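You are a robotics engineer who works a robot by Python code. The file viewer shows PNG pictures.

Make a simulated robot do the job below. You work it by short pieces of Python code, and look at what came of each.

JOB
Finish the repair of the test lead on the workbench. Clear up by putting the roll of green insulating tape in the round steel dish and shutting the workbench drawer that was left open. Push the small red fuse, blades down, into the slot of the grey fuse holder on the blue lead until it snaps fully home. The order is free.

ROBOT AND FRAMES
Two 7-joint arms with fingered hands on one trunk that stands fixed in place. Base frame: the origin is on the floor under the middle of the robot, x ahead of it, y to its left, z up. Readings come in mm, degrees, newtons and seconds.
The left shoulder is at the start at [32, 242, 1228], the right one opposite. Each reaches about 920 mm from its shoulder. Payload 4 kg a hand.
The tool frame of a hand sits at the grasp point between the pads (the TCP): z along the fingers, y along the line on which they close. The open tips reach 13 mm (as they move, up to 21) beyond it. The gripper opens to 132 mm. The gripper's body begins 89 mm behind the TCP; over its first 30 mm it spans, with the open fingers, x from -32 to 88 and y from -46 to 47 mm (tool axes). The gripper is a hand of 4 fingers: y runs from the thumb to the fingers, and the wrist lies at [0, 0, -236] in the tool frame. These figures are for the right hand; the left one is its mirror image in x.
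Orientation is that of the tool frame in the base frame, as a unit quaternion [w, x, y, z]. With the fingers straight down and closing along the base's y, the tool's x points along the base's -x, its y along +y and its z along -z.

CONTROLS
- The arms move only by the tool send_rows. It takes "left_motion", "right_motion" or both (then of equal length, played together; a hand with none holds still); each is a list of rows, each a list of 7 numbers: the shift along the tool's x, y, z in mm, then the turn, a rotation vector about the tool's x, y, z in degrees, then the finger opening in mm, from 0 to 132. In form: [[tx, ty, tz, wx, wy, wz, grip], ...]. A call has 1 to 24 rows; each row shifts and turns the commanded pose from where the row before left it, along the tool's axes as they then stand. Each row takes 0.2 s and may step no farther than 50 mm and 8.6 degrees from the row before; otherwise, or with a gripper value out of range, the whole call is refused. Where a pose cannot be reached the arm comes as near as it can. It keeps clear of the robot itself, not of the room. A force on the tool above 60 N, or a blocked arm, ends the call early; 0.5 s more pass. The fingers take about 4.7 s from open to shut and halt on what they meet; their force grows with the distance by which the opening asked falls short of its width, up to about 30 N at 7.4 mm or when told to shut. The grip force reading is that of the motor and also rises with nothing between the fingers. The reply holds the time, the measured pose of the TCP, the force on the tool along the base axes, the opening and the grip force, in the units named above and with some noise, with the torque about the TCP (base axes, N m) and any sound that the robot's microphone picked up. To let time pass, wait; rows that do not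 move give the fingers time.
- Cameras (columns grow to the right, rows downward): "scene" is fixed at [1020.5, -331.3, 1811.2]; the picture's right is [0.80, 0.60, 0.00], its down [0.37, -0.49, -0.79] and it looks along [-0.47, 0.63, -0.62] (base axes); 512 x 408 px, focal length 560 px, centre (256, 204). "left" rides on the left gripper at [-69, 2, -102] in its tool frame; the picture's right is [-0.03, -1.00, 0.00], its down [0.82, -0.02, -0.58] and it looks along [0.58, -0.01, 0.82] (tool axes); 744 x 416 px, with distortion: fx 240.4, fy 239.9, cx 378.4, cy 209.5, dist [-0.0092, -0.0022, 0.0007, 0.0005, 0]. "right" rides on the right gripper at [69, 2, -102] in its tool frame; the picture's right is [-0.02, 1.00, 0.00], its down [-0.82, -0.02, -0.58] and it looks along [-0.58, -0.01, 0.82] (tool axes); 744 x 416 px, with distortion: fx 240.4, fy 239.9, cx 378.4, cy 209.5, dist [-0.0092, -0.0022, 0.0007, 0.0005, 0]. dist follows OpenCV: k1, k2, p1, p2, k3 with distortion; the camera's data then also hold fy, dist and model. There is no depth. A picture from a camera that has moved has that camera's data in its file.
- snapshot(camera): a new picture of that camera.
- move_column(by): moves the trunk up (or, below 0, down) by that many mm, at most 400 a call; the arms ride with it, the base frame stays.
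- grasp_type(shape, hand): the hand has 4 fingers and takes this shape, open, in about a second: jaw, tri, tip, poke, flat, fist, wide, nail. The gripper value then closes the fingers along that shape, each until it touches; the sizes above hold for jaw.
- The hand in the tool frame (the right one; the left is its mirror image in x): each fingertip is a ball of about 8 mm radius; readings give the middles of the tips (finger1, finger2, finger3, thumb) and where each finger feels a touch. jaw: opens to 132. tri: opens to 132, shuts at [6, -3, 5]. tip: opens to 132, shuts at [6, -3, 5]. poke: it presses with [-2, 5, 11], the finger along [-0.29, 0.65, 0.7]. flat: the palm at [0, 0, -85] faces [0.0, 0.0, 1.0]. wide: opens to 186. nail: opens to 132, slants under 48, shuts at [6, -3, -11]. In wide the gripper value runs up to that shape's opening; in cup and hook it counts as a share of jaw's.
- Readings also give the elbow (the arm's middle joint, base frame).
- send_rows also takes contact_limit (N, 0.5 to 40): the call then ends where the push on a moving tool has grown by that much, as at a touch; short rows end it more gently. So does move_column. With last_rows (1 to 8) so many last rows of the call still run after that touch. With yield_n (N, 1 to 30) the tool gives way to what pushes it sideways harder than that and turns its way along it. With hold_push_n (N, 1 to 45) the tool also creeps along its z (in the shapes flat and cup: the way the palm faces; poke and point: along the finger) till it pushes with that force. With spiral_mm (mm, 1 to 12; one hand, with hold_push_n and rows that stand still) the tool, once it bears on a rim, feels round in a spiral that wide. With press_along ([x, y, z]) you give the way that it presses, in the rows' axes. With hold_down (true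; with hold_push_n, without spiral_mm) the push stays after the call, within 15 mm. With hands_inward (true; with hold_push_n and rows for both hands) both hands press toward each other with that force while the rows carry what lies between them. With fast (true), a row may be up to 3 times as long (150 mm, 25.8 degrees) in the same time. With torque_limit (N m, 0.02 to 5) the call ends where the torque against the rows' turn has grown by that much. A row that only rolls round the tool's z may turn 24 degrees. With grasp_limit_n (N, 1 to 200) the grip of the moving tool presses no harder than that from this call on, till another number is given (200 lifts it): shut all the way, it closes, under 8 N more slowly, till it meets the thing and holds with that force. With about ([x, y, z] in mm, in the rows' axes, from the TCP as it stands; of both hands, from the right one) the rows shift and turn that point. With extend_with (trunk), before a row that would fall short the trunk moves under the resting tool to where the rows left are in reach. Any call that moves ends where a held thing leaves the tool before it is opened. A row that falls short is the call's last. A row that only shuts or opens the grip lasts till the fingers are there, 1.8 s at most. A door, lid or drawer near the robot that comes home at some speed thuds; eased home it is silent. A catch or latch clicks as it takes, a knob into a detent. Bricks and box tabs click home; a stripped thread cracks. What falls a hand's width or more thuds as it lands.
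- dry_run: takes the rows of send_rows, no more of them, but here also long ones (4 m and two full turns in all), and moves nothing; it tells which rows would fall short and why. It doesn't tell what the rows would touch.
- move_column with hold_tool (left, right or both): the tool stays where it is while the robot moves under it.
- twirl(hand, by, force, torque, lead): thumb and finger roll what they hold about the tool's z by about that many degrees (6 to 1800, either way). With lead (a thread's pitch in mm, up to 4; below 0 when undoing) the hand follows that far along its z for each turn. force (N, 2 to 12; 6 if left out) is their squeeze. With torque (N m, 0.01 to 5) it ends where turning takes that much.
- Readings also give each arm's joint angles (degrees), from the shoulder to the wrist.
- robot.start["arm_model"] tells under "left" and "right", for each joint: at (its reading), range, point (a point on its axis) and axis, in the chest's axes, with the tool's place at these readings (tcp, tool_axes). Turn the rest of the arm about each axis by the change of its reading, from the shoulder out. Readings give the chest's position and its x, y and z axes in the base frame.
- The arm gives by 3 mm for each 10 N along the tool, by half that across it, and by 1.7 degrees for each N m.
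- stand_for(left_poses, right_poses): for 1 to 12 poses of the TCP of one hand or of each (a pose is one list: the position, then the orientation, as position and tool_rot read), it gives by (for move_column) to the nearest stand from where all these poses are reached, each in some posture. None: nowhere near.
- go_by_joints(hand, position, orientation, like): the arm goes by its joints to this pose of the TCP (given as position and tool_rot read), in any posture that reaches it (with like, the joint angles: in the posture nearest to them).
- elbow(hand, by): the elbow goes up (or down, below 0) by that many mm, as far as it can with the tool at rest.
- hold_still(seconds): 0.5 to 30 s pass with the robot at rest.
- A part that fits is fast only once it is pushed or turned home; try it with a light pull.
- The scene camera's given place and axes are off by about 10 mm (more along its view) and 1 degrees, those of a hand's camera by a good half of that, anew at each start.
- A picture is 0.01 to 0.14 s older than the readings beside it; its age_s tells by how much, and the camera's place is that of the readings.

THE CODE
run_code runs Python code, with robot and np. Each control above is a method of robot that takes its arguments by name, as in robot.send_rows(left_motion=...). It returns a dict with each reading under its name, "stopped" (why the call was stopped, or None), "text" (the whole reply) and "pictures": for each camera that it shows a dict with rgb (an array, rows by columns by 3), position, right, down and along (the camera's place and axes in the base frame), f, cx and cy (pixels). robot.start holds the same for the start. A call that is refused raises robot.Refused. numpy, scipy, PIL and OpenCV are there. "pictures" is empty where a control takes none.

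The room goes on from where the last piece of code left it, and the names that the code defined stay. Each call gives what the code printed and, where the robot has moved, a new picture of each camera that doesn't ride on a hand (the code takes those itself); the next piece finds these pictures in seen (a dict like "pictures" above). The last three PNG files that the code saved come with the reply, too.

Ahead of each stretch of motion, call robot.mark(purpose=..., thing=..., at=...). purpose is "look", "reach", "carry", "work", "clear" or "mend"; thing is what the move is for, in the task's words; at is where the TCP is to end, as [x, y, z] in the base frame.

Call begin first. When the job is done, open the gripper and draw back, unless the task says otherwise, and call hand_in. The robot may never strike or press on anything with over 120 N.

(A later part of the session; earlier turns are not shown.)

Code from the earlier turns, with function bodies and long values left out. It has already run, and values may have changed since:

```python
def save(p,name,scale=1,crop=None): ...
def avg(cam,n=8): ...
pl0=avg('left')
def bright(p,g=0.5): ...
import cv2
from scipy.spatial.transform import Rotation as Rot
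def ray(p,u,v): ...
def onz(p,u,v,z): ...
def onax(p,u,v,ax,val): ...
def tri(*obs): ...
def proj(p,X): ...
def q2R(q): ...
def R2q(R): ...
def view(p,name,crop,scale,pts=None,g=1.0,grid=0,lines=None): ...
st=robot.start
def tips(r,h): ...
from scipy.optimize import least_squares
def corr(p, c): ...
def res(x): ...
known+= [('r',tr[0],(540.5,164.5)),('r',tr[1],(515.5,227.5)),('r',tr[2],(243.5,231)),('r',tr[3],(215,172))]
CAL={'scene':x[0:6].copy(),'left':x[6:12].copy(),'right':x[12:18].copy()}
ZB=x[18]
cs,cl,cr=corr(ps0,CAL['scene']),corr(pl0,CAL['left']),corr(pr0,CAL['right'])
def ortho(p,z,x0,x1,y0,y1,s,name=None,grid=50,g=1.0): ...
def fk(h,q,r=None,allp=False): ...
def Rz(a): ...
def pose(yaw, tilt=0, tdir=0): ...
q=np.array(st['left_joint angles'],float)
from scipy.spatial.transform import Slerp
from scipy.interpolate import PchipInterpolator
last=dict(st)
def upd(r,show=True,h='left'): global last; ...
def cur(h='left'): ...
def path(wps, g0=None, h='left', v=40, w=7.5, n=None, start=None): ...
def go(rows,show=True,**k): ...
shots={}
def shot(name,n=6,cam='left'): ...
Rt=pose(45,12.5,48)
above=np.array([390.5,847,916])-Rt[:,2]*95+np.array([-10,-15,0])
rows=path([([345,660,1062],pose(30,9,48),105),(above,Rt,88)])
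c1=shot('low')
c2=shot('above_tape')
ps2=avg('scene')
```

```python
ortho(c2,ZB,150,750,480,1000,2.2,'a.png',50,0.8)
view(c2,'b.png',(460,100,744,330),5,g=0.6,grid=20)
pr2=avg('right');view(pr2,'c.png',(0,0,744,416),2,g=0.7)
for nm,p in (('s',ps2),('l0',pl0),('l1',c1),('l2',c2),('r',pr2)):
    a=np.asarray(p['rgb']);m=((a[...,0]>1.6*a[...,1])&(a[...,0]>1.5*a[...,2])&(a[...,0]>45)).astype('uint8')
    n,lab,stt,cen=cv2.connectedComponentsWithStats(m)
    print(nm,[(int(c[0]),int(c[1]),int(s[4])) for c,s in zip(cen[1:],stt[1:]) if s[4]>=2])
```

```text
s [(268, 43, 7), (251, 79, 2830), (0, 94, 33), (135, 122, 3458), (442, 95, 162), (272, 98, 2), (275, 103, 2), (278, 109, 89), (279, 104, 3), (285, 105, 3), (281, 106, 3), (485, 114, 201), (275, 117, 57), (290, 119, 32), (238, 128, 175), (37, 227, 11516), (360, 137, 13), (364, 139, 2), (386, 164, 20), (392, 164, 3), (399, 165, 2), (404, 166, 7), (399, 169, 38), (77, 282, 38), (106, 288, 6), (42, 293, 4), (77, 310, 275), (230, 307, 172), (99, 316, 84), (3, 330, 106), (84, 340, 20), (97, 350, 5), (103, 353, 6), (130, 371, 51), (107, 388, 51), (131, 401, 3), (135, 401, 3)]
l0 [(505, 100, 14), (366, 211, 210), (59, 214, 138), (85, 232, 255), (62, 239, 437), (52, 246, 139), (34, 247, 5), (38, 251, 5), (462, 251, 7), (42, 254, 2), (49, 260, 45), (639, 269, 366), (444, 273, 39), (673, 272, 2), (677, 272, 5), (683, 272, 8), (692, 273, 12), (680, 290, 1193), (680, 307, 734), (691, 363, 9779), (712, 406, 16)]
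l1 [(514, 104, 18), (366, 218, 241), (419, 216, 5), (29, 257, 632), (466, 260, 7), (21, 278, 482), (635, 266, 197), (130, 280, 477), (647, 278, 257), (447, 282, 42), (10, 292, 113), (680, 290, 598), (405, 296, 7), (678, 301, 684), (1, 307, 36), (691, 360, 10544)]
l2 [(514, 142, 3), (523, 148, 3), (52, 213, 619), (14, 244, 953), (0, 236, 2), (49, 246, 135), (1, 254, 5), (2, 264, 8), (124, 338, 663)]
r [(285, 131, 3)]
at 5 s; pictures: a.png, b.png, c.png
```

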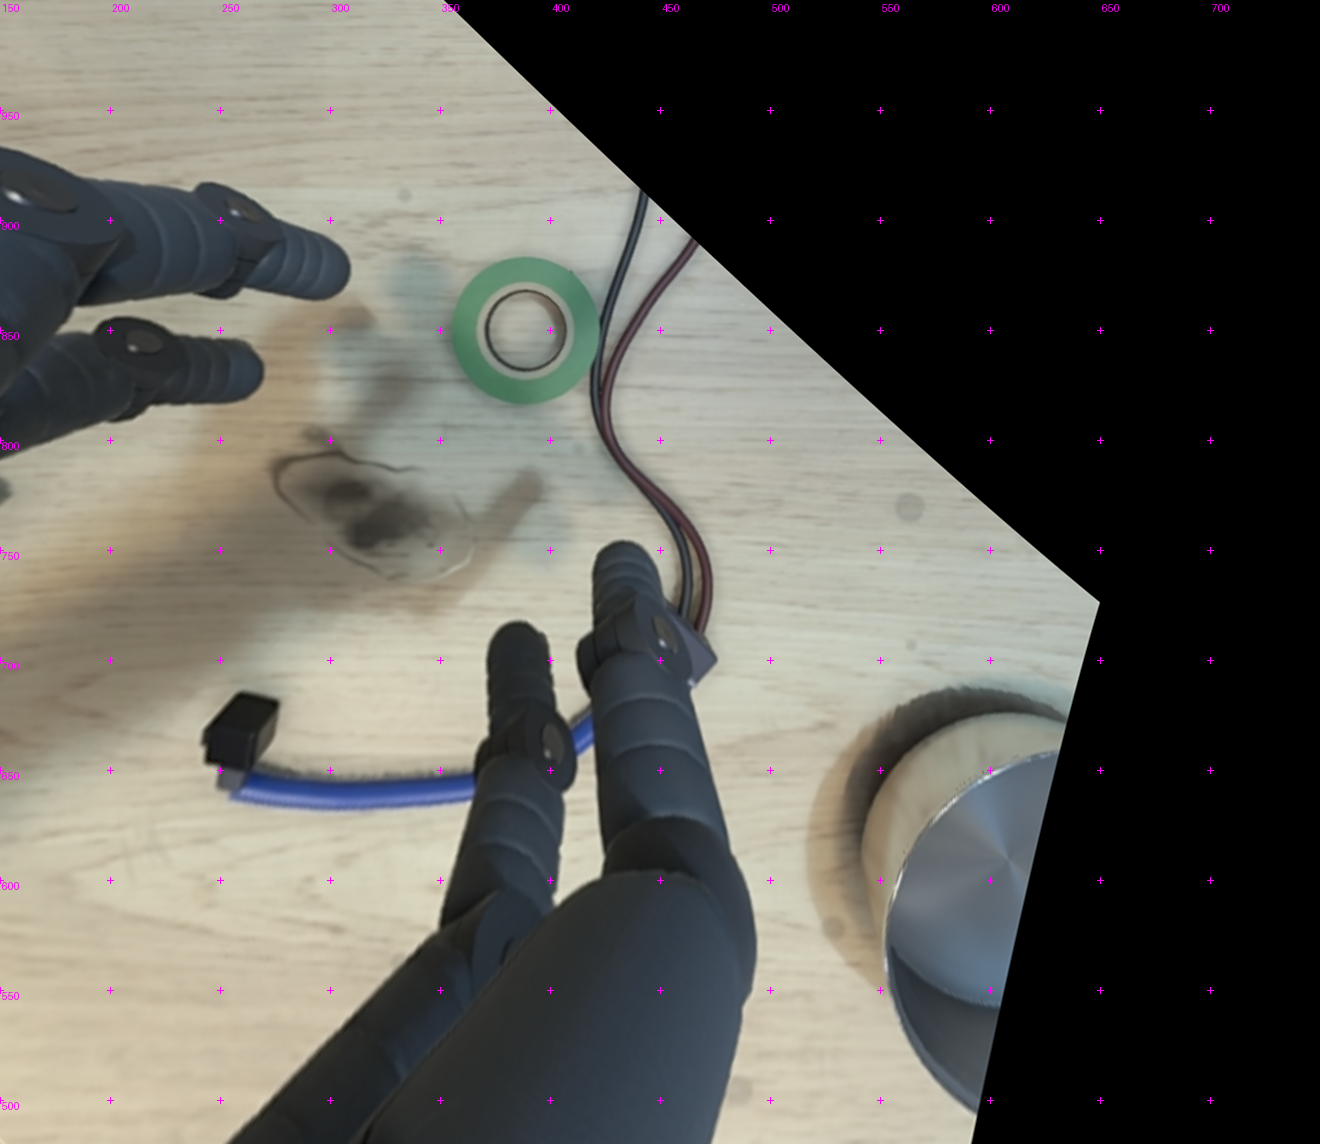

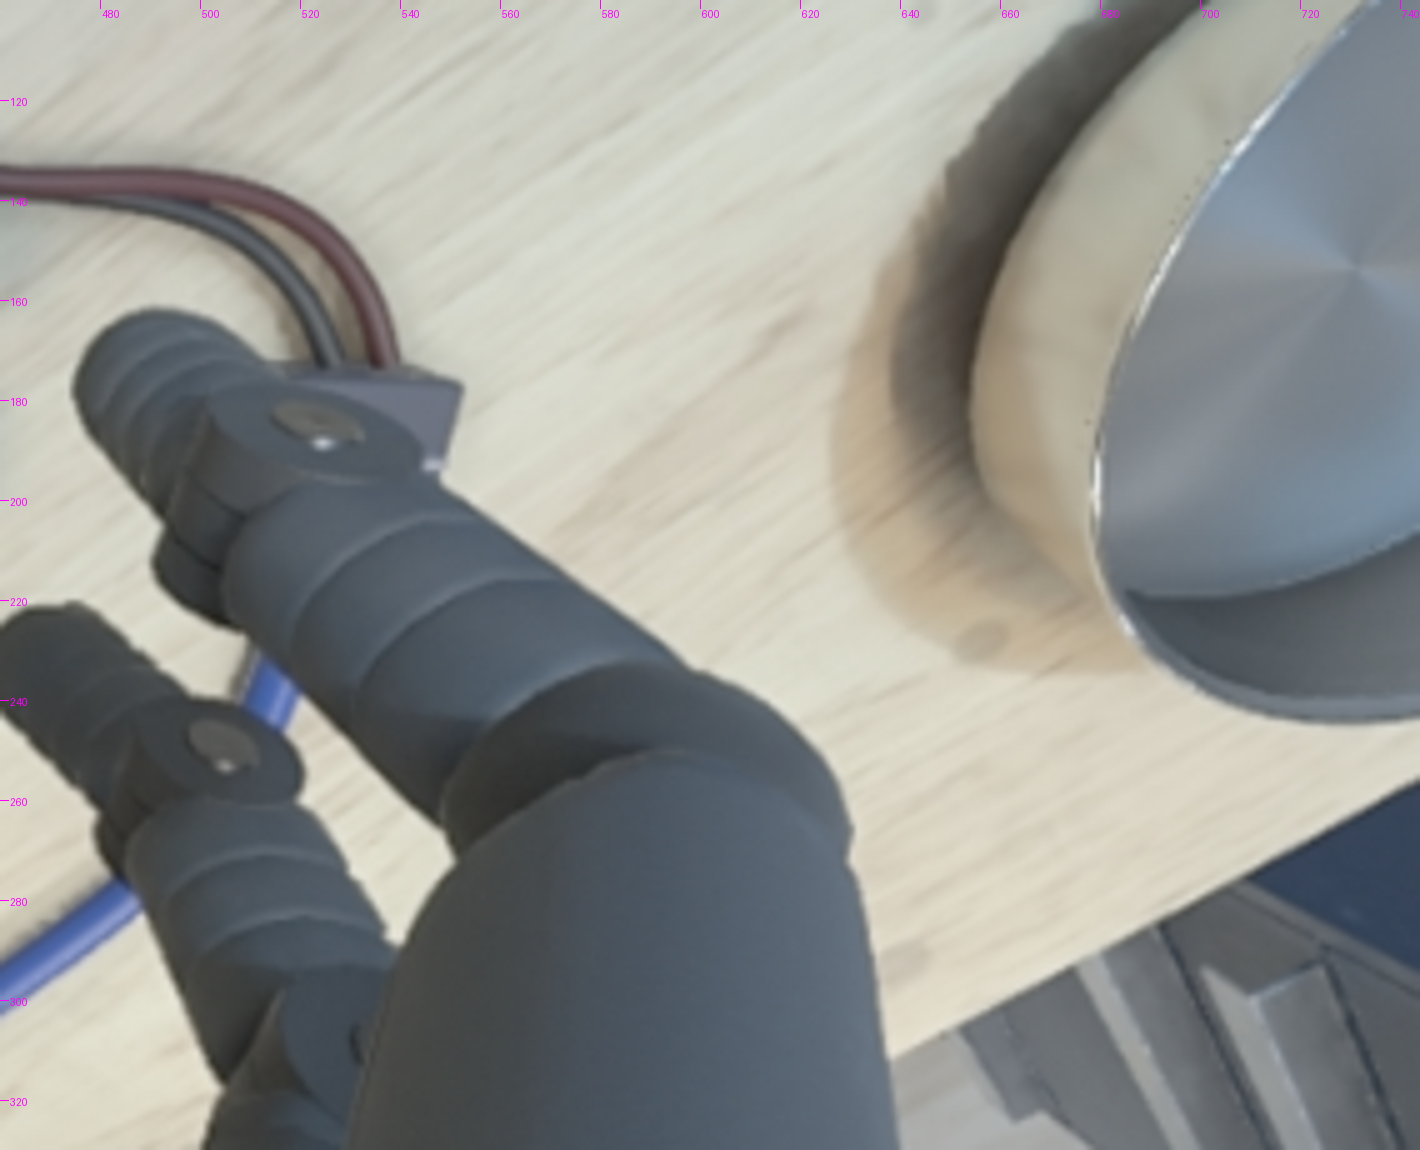

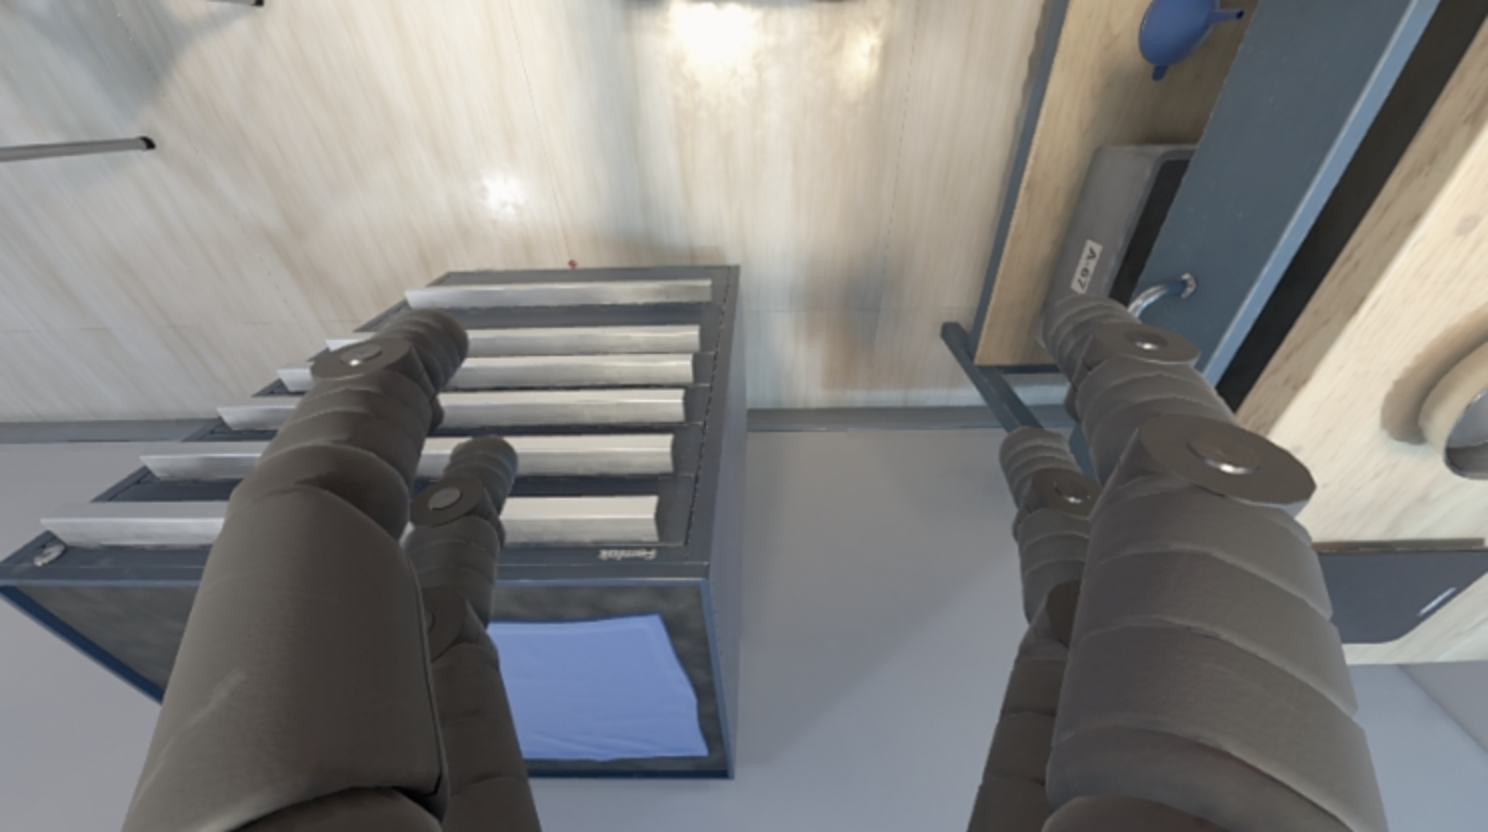

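```python
def woodmask(a):
    r,g,b=a[...,0],a[...,1],a[...,2]
    return ((r>95)&(g>90)&(r>b*0.98)&(g<r*1.12)&(r<g*1.35)).astype('uint8')
def match(pa,pb,z,box,s=1.5,half=22,srch=9,step=22,sig=(1.0,5)):
    out=[];I=[];M=[]
    for p in (pa,pb):
        a=ortho(p,z,*box,s).astype('float32');M.append(cv2.erode(woodmask(a),np.ones((13,13),'uint8')))
        g=np.log(a.mean(2)+5);I.append(cv2.GaussianBlur(g,(0,0),sig[0])-cv2.GaussianBlur(g,(0,0),sig[1]))
    H,W=I[0].shape;e=half+srch
    for v in range(e,H-e,step):
        for u in range(e,W-e,step):
            if M[0][v-half:v+half,u-half:u+half].min()==0 or M[1][v-half-3:v+half+3,u-half-3:u+half+3].min()==0: continue
            c=cv2.matchTemplate(I[1][v-e:v+e,u-e:u+e],I[0][v-half:v+half,u-half:u+half],cv2.TM_CCOEFF_NORMED)
            j,i=np.unravel_index(c.argmax(),c.shape)
            if c.max()<0.72 or min(i,j)==0 or max(i,j)==2*srch: continue
            cx_=2*c[j,i]-c[j,i-1]-c[j,i+1];cy_=2*c[j,i]-c[j-1,i]-c[j+1,i]
            if cx_<0.015: continue
            du=i-srch+(c[j,i+1]-c[j,i-1])/(2*cx_);dv=j-srch+(c[j+1,i]-c[j-1,i])/(2*cy_)
            A=np.array([box[0]+u/s,box[3]-v/s,z]);B=A+[du/s,-dv/s,0]
            out.append((*proj(pa,A)[0],*proj(pb,B)[0]))
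    return np.array(out)
def onzv(p,uv,z):
    K=np.array([[p['f'],0,p['cx']],[0,p.get('fy',p['f']),p['cy']],[0,0,1.]])
    xy=cv2.undistortPoints(np.ascontiguousarray(uv,dtype=float).reshape(-1,1,2),K,np.array(p.get('dist',np.zeros(5)),float))[:,0]
    d=xy[:,:1]*p['right']+xy[:,1:]*p['down']+p['along'];o=np.array(p['position'])
    return o+d*((z-o[2])/d[:,2:])
MT={}
def addpairs(prs,box=(0,750,470,1100)):
    for a,b in prs:
        m=match(corr(shots[a],CAL['left']),corr(shots[b],CAL['left']),ZB,box);print(a,b,len(m))
        if len(m)>3: MT[a,b]=m
addpairs([('start','low'),('start','above_tape'),('low','above_tape')])
DP={}
def calib(zprior=None):
    global ZB
    ks=sorted({k for pr_ in MT for k in pr_})
    def res(x):
        C={k:corr(corr(shots[k],x[7+6*i:13+6*i]),x[:6]) for i,k in enumerate(ks)}
        r=[x[:3]/.6,x[3:6]/5,(x[7:].reshape(-1,6)/[.07,.07,.07,.3,.3,.3]).ravel()]
        if zprior: r.append([(x[6]-zprior[0])/zprior[1]])
        c=corr(pl0,x[:6])
        for _,X,uv in known[8:12]: r.append((proj(c,X)[0]-uv)/1.5)
        for (a,b),m in MT.items():
            d=(onzv(C[a],m[:,:2],x[6])-onzv(C[b],m[:,2:],x[6]))[:,:2]/[0.6,0.3];d=d.ravel();r.append(d/(1+d*d/4)**.25)
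        return np.concatenate(r)
    so=least_squares(res,np.concatenate([CAL['left'],[ZB],np.zeros(6*len(ks))]))
    sd=np.sqrt(np.diag(np.linalg.inv(so.jac.T@so.jac)))
    print('cost',so.cost,len(so.fun),np.round(so.x[:7],2).tolist(),np.round(sd[:7],2).tolist())
    CAL['left']=so.x[:6].copy();ZB=so.x[6]
    for i,k in enumerate(ks): DP[k]=so.x[7+6*i:13+6*i];print(k,np.round(DP[k],2).tolist())
def cam(k): return corr(corr(shots[k],DP.get(k,np.zeros(6))),CAL['left'])
calib()
print(tri((cam('start'),125/4,136/4),(cam('above_tape'),749.5/2,237/2)))
ortho(cam('above_tape'),ZB+19,330,470,780,910,7,'a.png',10);ortho(cam('start'),ZB+19,330,470,780,910,7,'b.png',10);
```

```text
start low 238
start above_tape 94
low above_tape 54
cost 35.16538324700296 804 [-0.14, 0.06, -0.5, -2.19, -2.54, 1.78, 900.6] [0.04, 0.06, 0.08, 0.47, 0.39, 0.62, 0.68]
above_tape [-0.03, 0.02, 0.03, 0.03, -0.01, 0.27]
low [0.02, 0.01, 0.03, -0.52, -0.0, -0.04]
start [-0.0, -0.04, -0.05, 0.43, 0.11, -0.19]
(array([390.4, 849.7, 918.5]), [0.1, 0.1])
at 5 s; pictures: a.png, b.png
```

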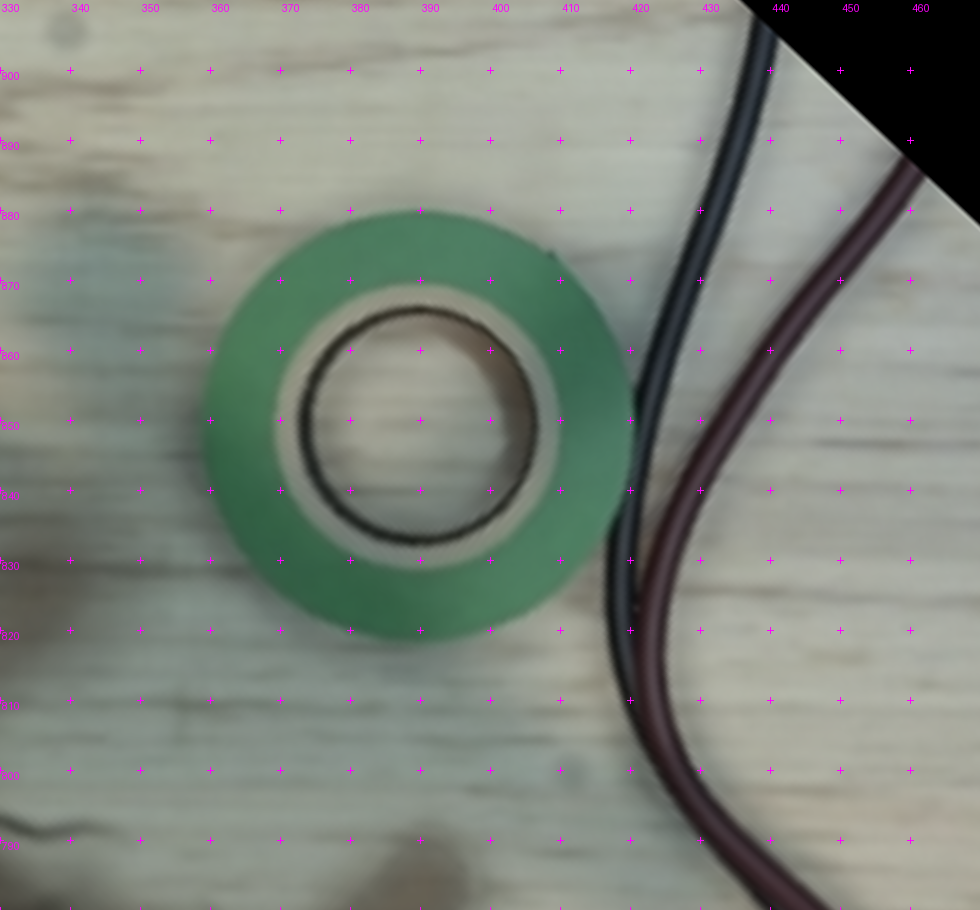

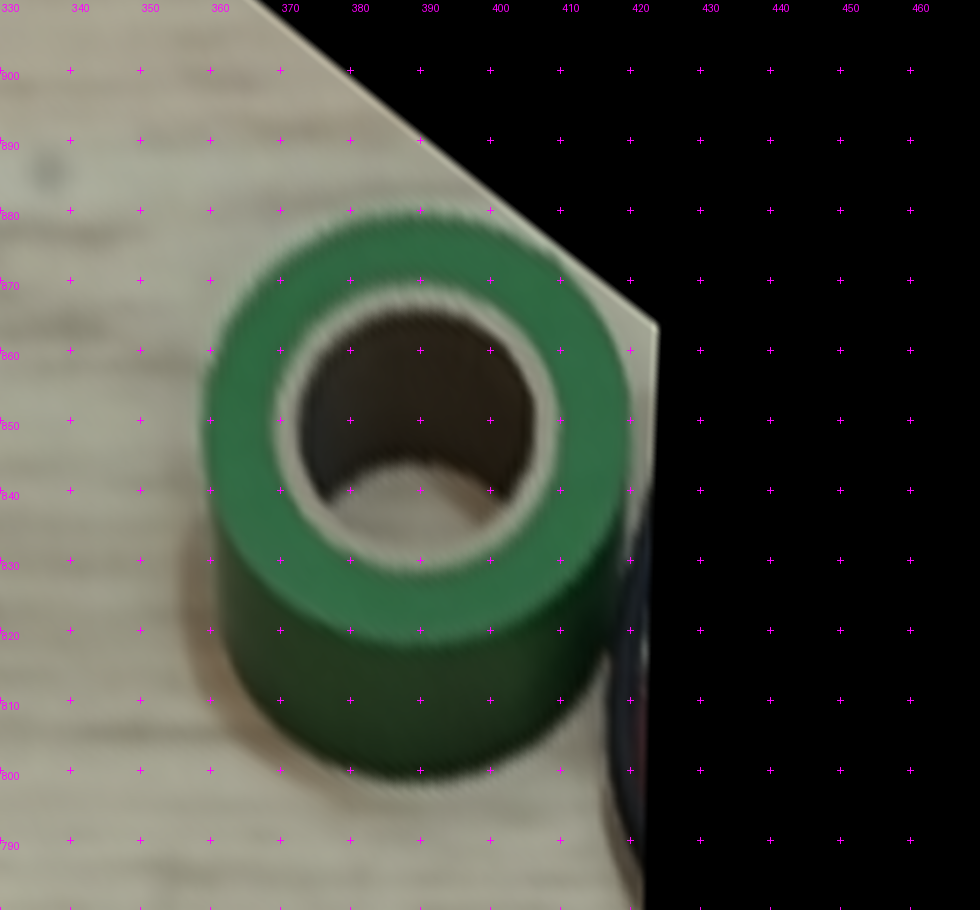

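```python
Rt=pose(43,10.5,46)
pg=np.array([389.8,849.2,914.0])-5.3*Rt[:,2]
rows=path([(pg+[-2,-3,32],Rt,76),(pg,Rt,74)],v=22)
d=robot.dry_run(left_motion=rows)['text'];print(d)
if 'every row is in reach' in d:
    robot.mark(purpose='reach',thing='roll of green insulating tape',at=pg.tolist())
    r=go(rows)
    if not r['stopped'] and np.linalg.norm(cur()[0]-pg)<3:
        r=go([[0,0,0,0,0,0,40]],grasp_limit_n=12)
c=shot('tape_grip');save(c,'a.png',2)
```

```text
every row is in reach
left fingertips at the last pose, as now bent (base frame): [[367.0, 899.0, 916.0], [341.0, 875.0, 910.0], [411.0, 800.0, 909.0], [438.0, 824.0, 915.0]]
stopped: None
t: 6.3
left_position: [388.6, 846.3, 918.9]
left_tool_rot: [0.085, -0.365, 0.926, 0.036]
left_wrist_force: [0.0, 0.4, 0.3]
left_torque: [0.0, 0.03, 0.03]
left_grip_width: 72.6
left_finger_force: 0.2
left_shape: jaw
left_fingertips: [[-17.8, 45.3, 5.7], [18.1, 45.0, 5.4], [18.0, -43.7, 4.9], [-18.1, -44.6, 5.1]]
left_joint angles: [49.5, 75.1, -14.9, 43.9, -120.4, 91.6, -88.8]
left_elbow: [132.4, 581.8, 1098.4]
left joints allow a turn about the tool's z of: [80.0, -270.0]
trunk travel left (down, up): [-375.0, 381.0]
chest position: [24.1, -1.0, 1149.4]
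chest axes: [[0.9958, 0.0, -0.0915], [0.0, 1.0, -0.0001], [0.0915, 0.0001, 0.9958]]
stopped: None
t: 7.4
left_position: [388.3, 846.3, 919.2]
left_tool_rot: [0.085, -0.366, 0.926, 0.038]
left_wrist_force: [-0.1, 0.4, 0.7]
left_mean force: [-0.16, 0.22, 0.07]
left_torque: [-0.01, 0.0, -0.01]
left_grip_width: 46.5
left_finger_force: 12.3
left_shape: jaw
left_fingertips: [[-18.2, 30.1, 4.9], [17.6, 30.1, 6.0], [18.1, -29.6, 4.9], [-18.3, -31.1, 4.4]]
left_touch: [[-15.7, 26.6, 4.1], [15.8, 24.5, 5.8], [16.7, -25.4, 4.5], [-16.1, -26.2, 3.8]]
left_joint angles: [49.4, 75.1, -14.9, 43.9, -120.3, 91.6, -88.7]
left_elbow: [132.4, 581.8, 1098.4]
left joints allow a turn about the tool's z of: [80.0, -270.0]
trunk travel left (down, up): [-375.0, 381.0]
chest position: [23.9, -1.0, 1149.4]
chest axes: [[0.9958, 0.0, -0.0914], [0.0, 1.0, -0.0001], [0.0914, 0.0001, 0.9958]]
at 7 s; pictures: scene, a.png
```

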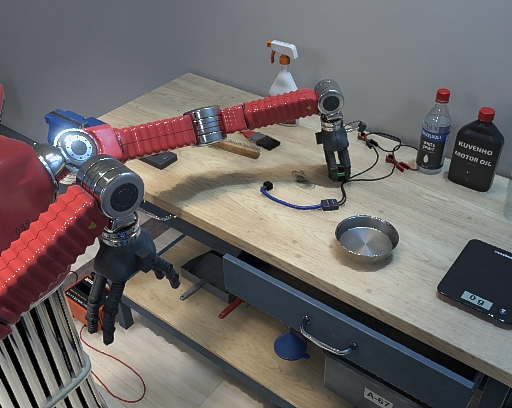

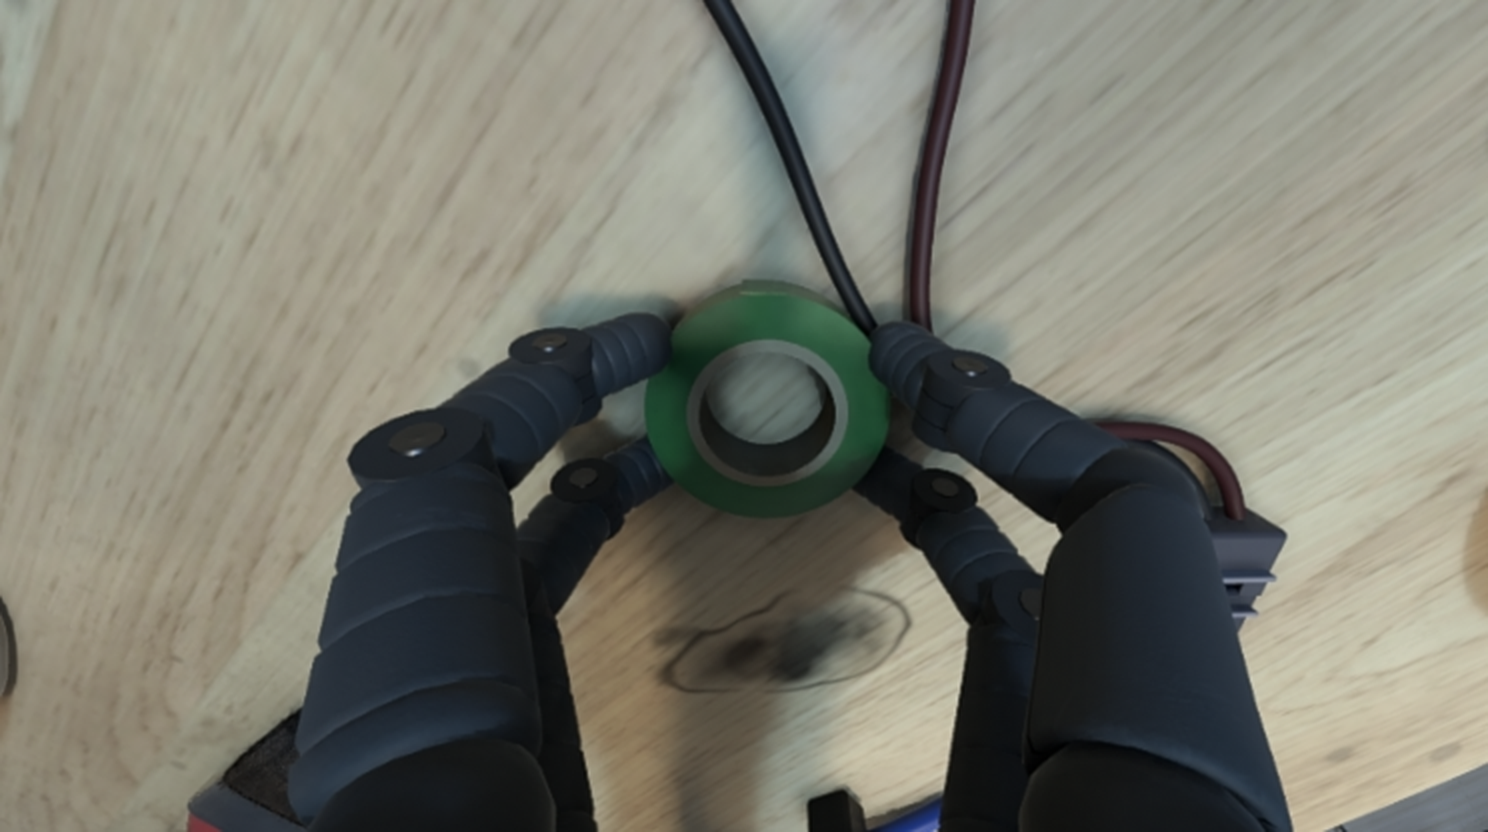

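```python
D,_=tri((cs,210+778/5,190+270/5),(cr,460+980/4,680/4),(cam('above_tape'),731.4,153.6));print(D,_)
pgr,Rgr=cur()
off=Rt.T@(np.array([389.8,849.2,ZB])-pgr)   # tape bottom centre in tool frame
Rd=Rz(28)@Rt
pd=D-Rd@off;print(pd)
rows=path([(pgr+[-2,-5,45],Rt,40),([470,745,1010],Rz(12)@Rt,40),(pd+[-6,0,62],Rd,40)],g0=40,v=32)
d=robot.dry_run(left_motion=rows+path([(pd,Rd,40)],g0=40,start=(pd+[-6,0,62],Rd)))['text'];print(len(rows),d)
if 'every row is in reach' in d:
    robot.mark(purpose='carry',thing='roll of green insulating tape',at=pd.tolist())
    go(rows)
    c=shot('above_dish');save(c,'a.png',2)
```

```text
[599.5 619.1 915.1] [0.7, 2.7, 2.1]
[599.6 615.8 933.7]
14 every row is in reach
left fingertips at the last pose, as now bent (base frame): [[576.0, 646.0, 931.0], [566.0, 612.0, 925.0], [623.0, 593.0, 924.0], [635.0, 627.0, 931.0]]
stopped: None
t: 10.8
left_position: [595.0, 617.0, 993.8]
left_tool_rot: [0.068, -0.577, 0.812, 0.055]
left_wrist_force: [-0.5, 0.5, -0.6]
left_torque: [-0.01, -0.03, 0.0]
left_grip_width: 46.2
left_finger_force: 11.7
left_shape: jaw
left_fingertips: [[-18.2, 30.1, 4.9], [17.6, 30.1, 6.0], [18.1, -29.6, 4.9], [-19.2, -30.3, 5.4]]
left_touch: [[-16.4, 26.4, 4.3], [15.8, 24.7, 4.9], [16.2, -24.7, 4.6], [-15.9, -25.9, 3.9]]
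left_joint angles: [82.0, 50.4, -41.1, 51.8, -132.3, 108.7, -31.9]
left_elbow: [284.0, 500.9, 1115.4]
left joints allow a turn about the tool's z of: [140.0, -210.0]
trunk travel left (down, up): [-375.0, 381.0]
chest position: [24.8, -0.6, 1147.3]
chest axes: [[0.9957, 0.0, -0.0927], [0.0, 1.0, -0.0002], [0.0927, 0.0002, 0.9957]]
at 11 s; pictures: scene, a.png
```

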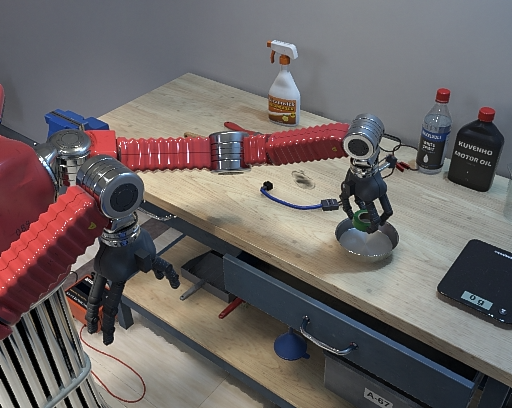

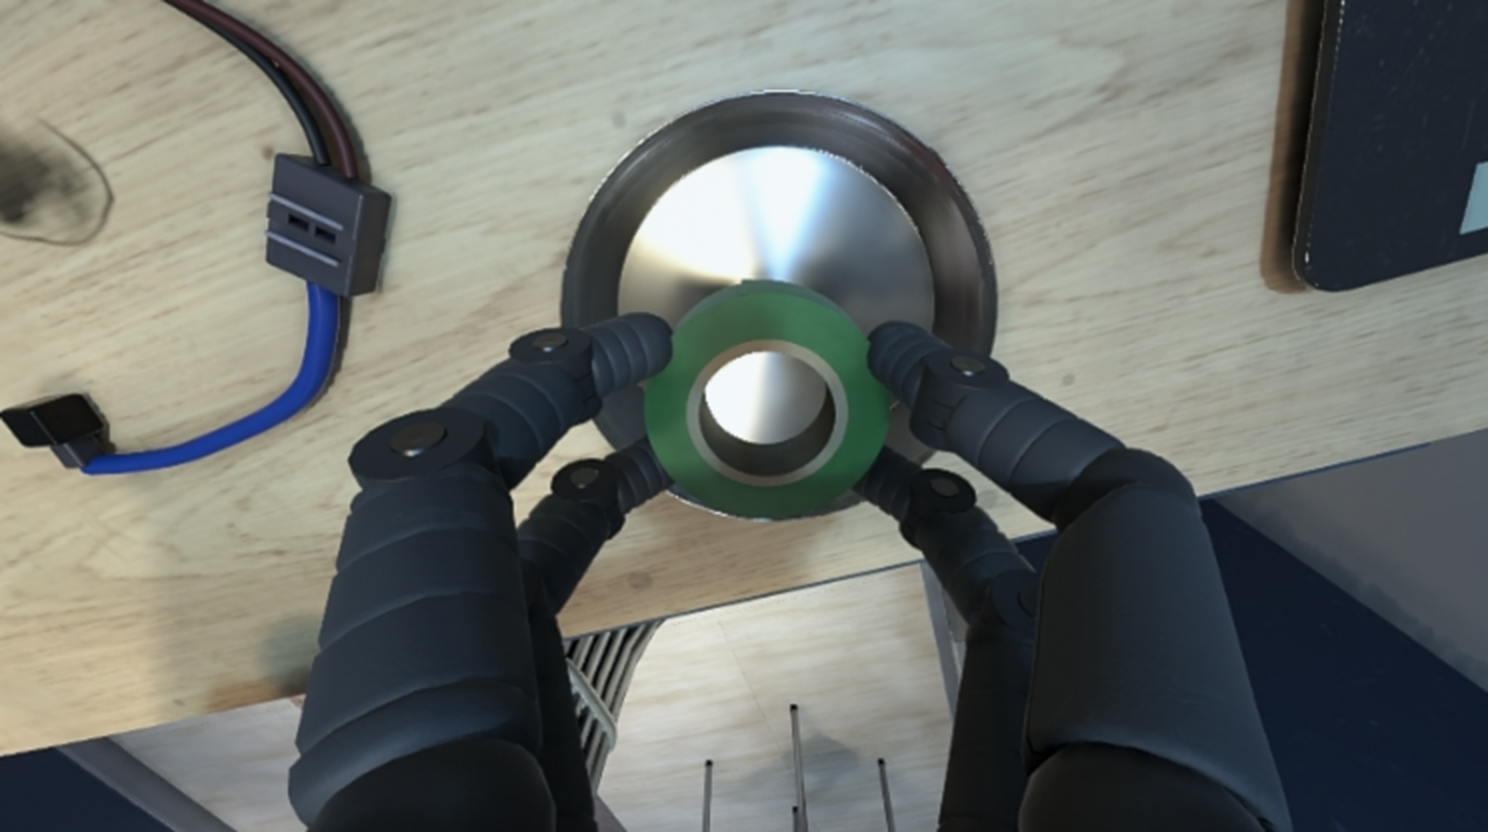

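```python
print(tri((cam('above_tape'),731.4,153.6),(cam('above_dish'),776/2,303/2)))
go(path([(pd+[0,0,7],Rd,40)],g0=40,v=22),False)
r=go(path([(pd+[0,0,-6],Rd,40)],g0=40,v=2),contact_limit=2.5)
c=shot('in_dish');save(c,'a.png',2)
```

```text
(array([599.8, 624.7, 914.4]), [5.1, 5.1])
stopped: stopped in row 7 (left hand): the force on the tool changed by as much as was asked; the commanded pose now lies on the row's line, as far along as the tool got
t: 14.1
left_position: [597.4, 615.5, 931.6]
left_tool_rot: [0.073, -0.579, 0.81, 0.055]
left_wrist_force: [-0.3, -0.1, 1.6]
left_torque: [0.0, -0.1, -0.03]
left_grip_width: 46.2
left_finger_force: 12.2
left_shape: jaw
left_fingertips: [[-18.2, 30.1, 4.9], [17.6, 30.1, 6.0], [18.1, -29.6, 4.9], [-19.2, -30.3, 5.4]]
left_touch: [[-16.4, 26.4, 3.4], [16.3, 25.6, 4.9], [15.9, -25.0, 6.0], [-16.4, -25.9, 4.4]]
left_joint angles: [74.8, 51.1, -41.0, 53.6, -130.6, 102.4, -29.1]
left_elbow: [272.7, 504.2, 1086.2]
left joints allow a turn about the tool's z of: [140.0, -210.0]
trunk travel left (down, up): [-374.0, 381.0]
chest position: [24.9, -0.9, 1147.3]
chest axes: [[0.9957, 0.0, -0.0928], [0.0, 1.0, 0.0001], [0.0928, -0.0001, 0.9957]]
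stopped in row 7 (left hand): the force on the tool changed by as much as was asked; the commanded pose now lies on the row's line, as far along as the tool got
at 14 s; pictures: scene, a.png
```

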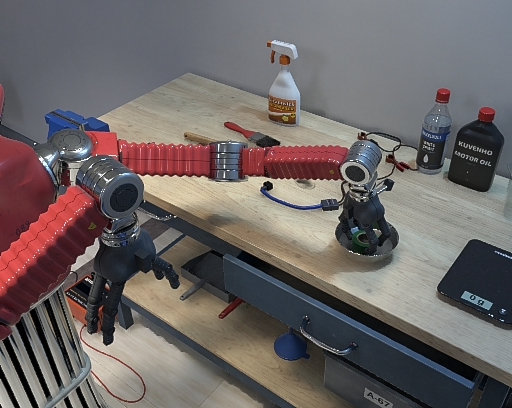

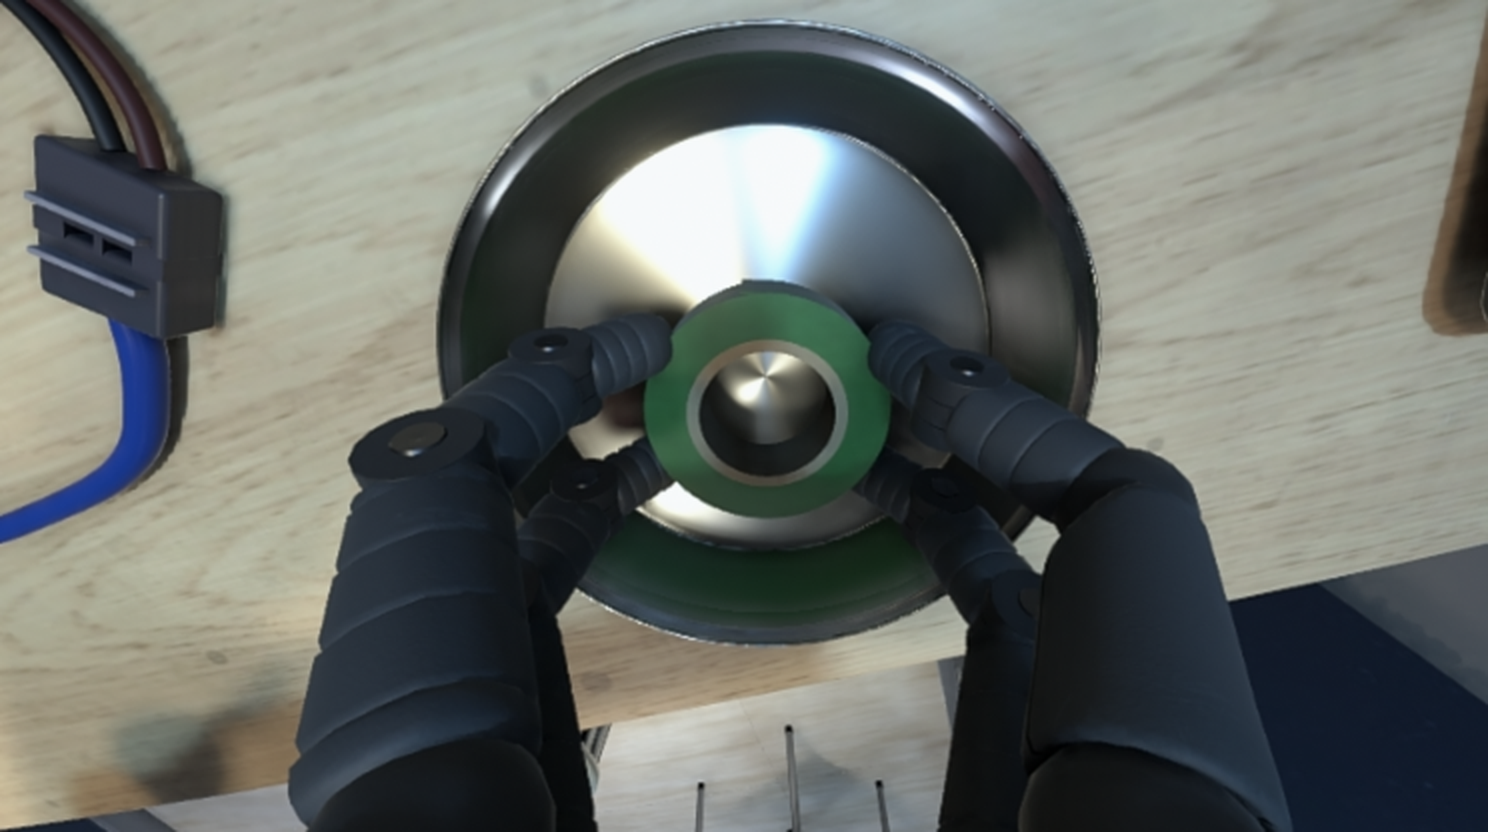

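```python
p,R=cur()
up=p+[-8,-4,62]
robot.mark(purpose='clear',thing='roll of green insulating tape',at=up.tolist())
r=go([[0,0,0,0,0,0,58]])
if 'left_touch' not in r:
    r=go(path([(p+[0,0,25],R,58),(up,R,58)],g0=58,v=20))
c=shot('dish_out');save(c,'a.png',2);ps3=avg('scene');save(ps3,'b.png',3)
```

```text
stopped: None
t: 15.6
left_position: [598.4, 615.3, 932.2]
left_tool_rot: [0.073, -0.579, 0.81, 0.056]
left_wrist_force: [-0.4, -0.5, 0.0]
left_mean force: [0.22, -0.25, 1.43]
left_torque: [0.01, -0.03, -0.01]
left_grip_width: 57.6
left_finger_force: 0.0
left_shape: jaw
left_fingertips: [[-17.9, 36.4, 4.4], [17.8, 35.8, 4.6], [18.0, -36.9, 3.3], [-19.2, -36.2, 5.0]]
left_touch: [-, -, [22.8, -36.5, 14.3], -]
left_joint angles: [75.0, 51.0, -41.1, 53.2, -130.7, 102.4, -29.4]
left_elbow: [274.8, 504.5, 1085.9]
left joints allow a turn about the tool's z of: [140.0, -210.0]
trunk travel left (down, up): [-374.0, 381.0]
chest position: [24.9, -0.8, 1147.3]
chest axes: [[0.9957, 0.0, -0.0928], [0.0, 1.0, 0.0], [0.0928, 0.0, 0.9957]]
at 16 s; pictures: scene, a.png, b.png
```

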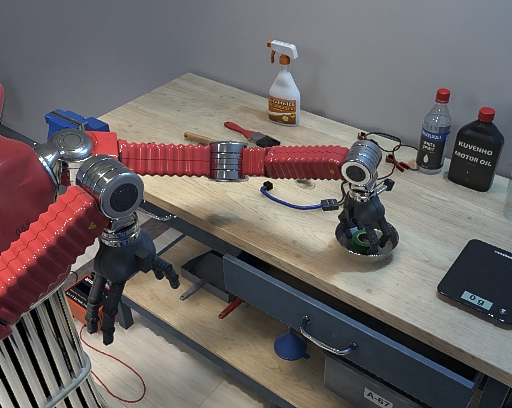

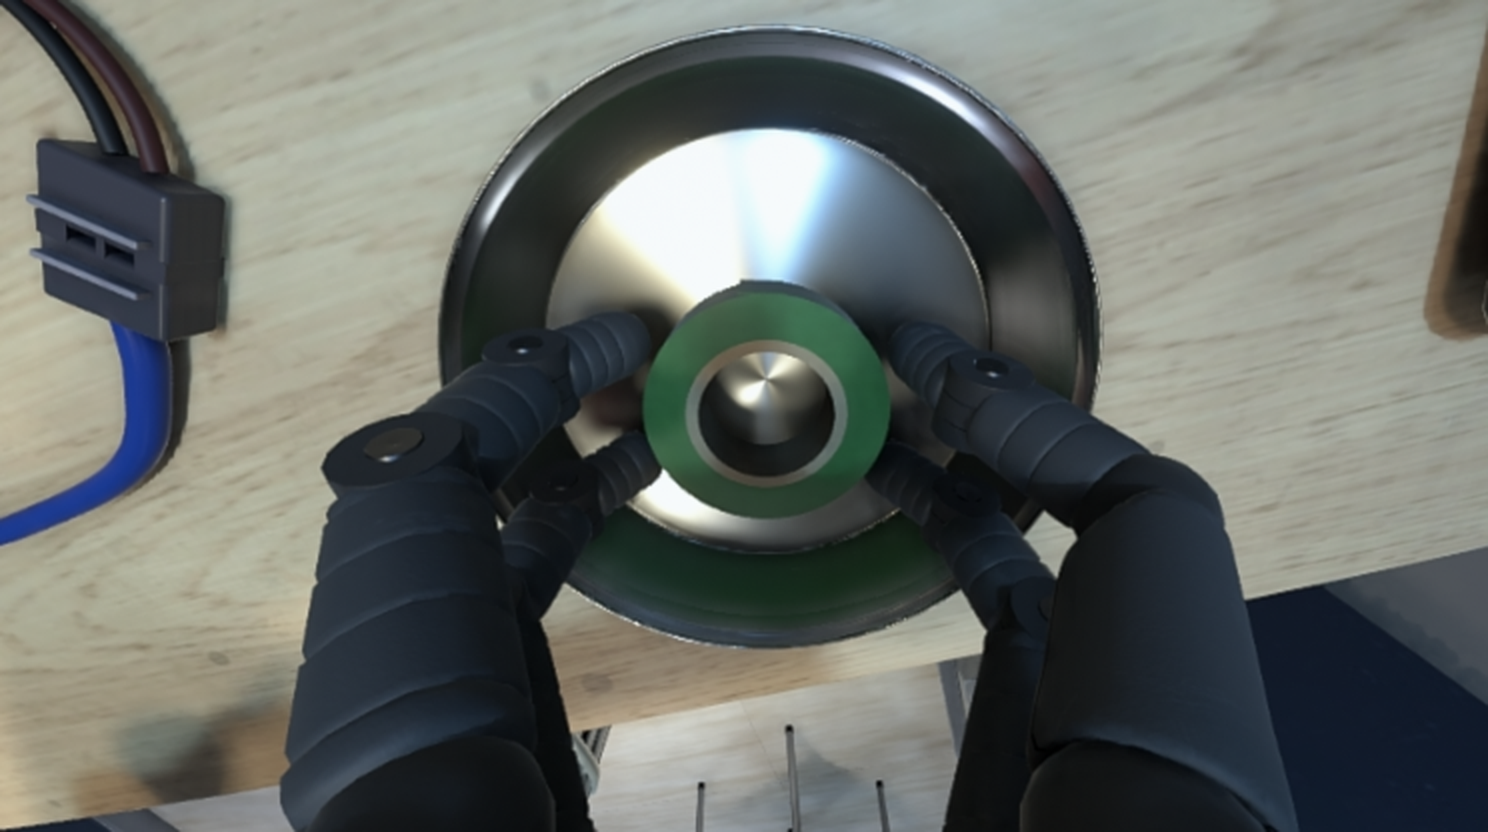

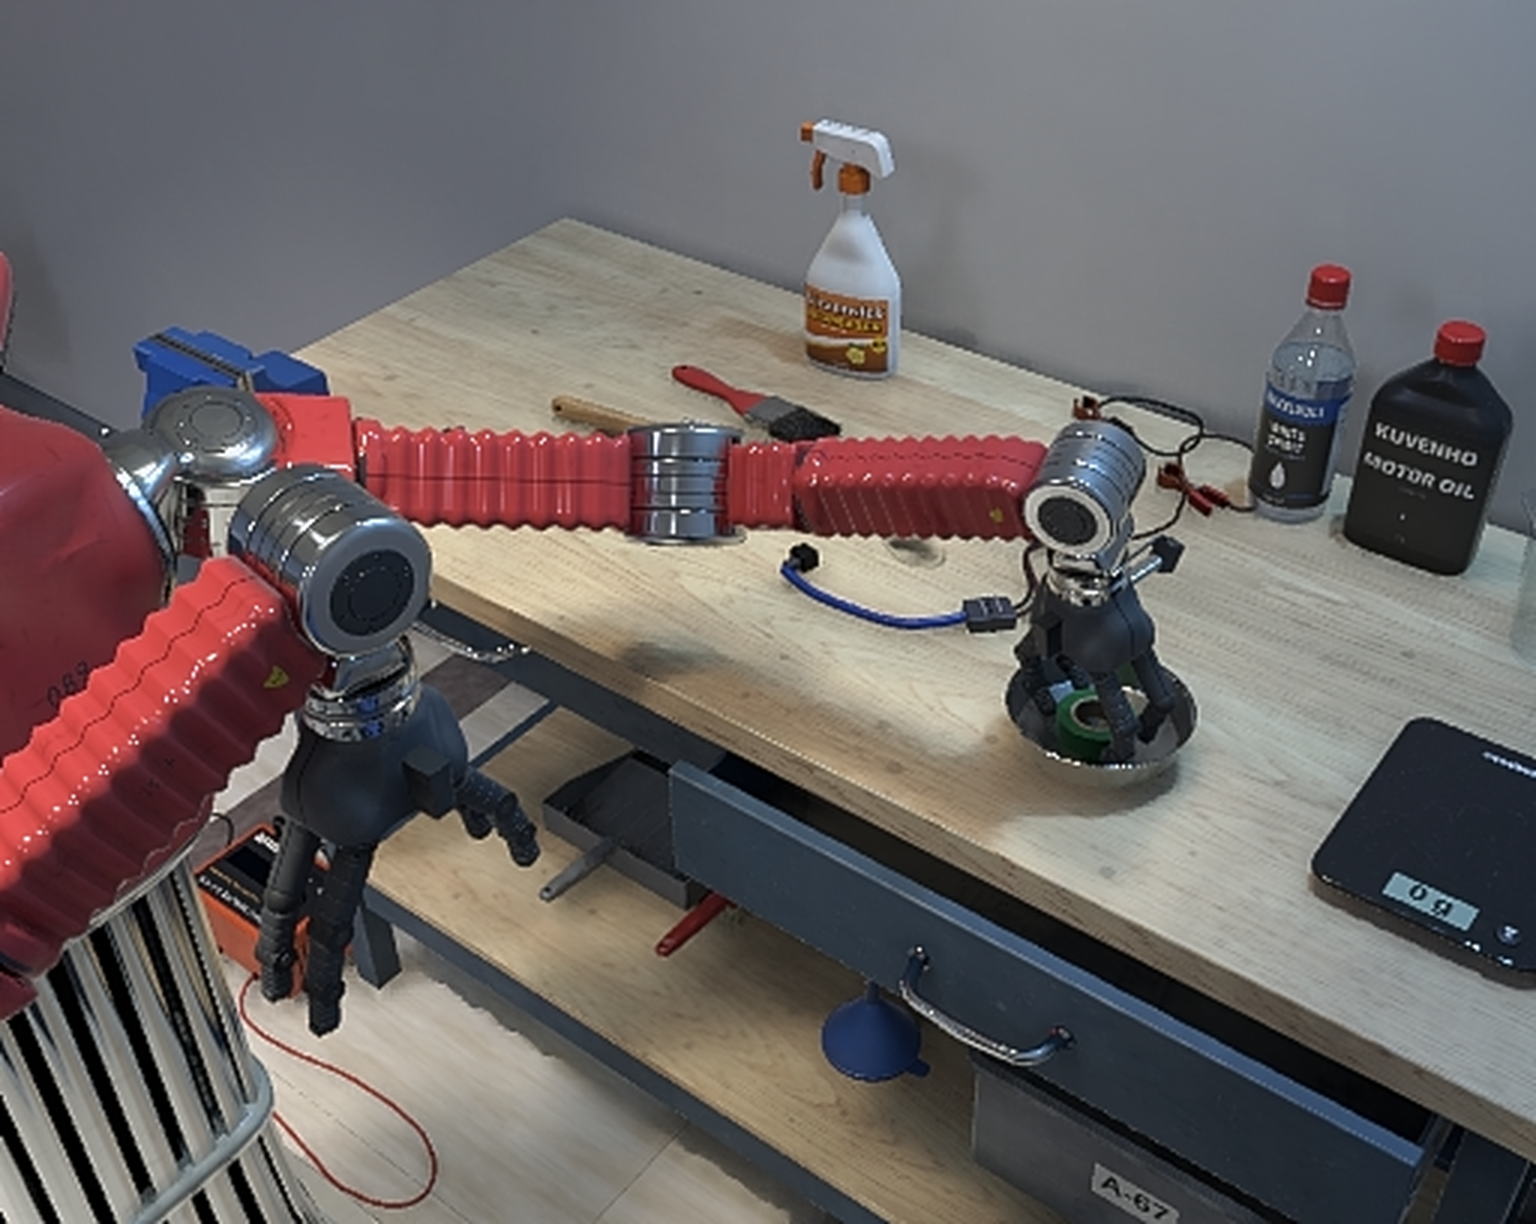

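```python
p,R=cur()
R1=pose(90,12,70);p1=np.array([585,408,955.])
rows=path([(p+[0,0,30],R,58),(p+[-2,-18,66],R,55),([592,500,995],pose(82,11,72),35),(p1,R1,15)],g0=58,v=32)
d=robot.dry_run(left_motion=rows)['text'];print(len(rows),d)
if 'every row is in reach' in d:
    robot.mark(purpose='reach',thing='workbench drawer',at=p1.tolist())
    go(rows)
    c=shot('drawer1',10);save(c,'a.png',2);view(c,'b.png',(100,30,660,200),2.7,g=0.4,grid=20);ps3=avg('scene');save(ps3,'c.png',3)
```

```text
10 every row is in reach
left fingertips at the last pose, as now bent (base frame): [[549.0, 427.0, 950.0], [550.0, 392.0, 944.0], [622.0, 391.0, 950.0], [621.0, 427.0, 956.0]]
stopped: None
t: 18.1
left_position: [584.7, 409.0, 953.7]
left_tool_rot: [0.094, -0.701, 0.705, 0.046]
left_wrist_force: [1.2, 1.6, 0.0]
left_torque: [0.02, -0.01, 0.02]
left_grip_width: 17.6
left_finger_force: 0.1
left_shape: jaw
left_fingertips: [[-18.0, 15.3, 4.7], [18.3, 16.0, 5.2], [18.2, -14.3, 5.2], [-19.5, -16.2, 5.2]]
left_joint angles: [84.7, 52.2, -67.3, 86.3, -109.8, 106.1, 28.6]
left_elbow: [283.1, 505.7, 1112.6]
left joints allow a turn about the tool's z of: [200.0, -140.0]
trunk travel left (down, up): [-374.0, 381.0]
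chest position: [24.9, -0.7, 1147.1]
chest axes: [[0.9957, 0.0, -0.093], [0.0, 1.0, -0.0001], [0.093, 0.0001, 0.9957]]
at 18 s; pictures: scene, a.png, b.png, c.png
```

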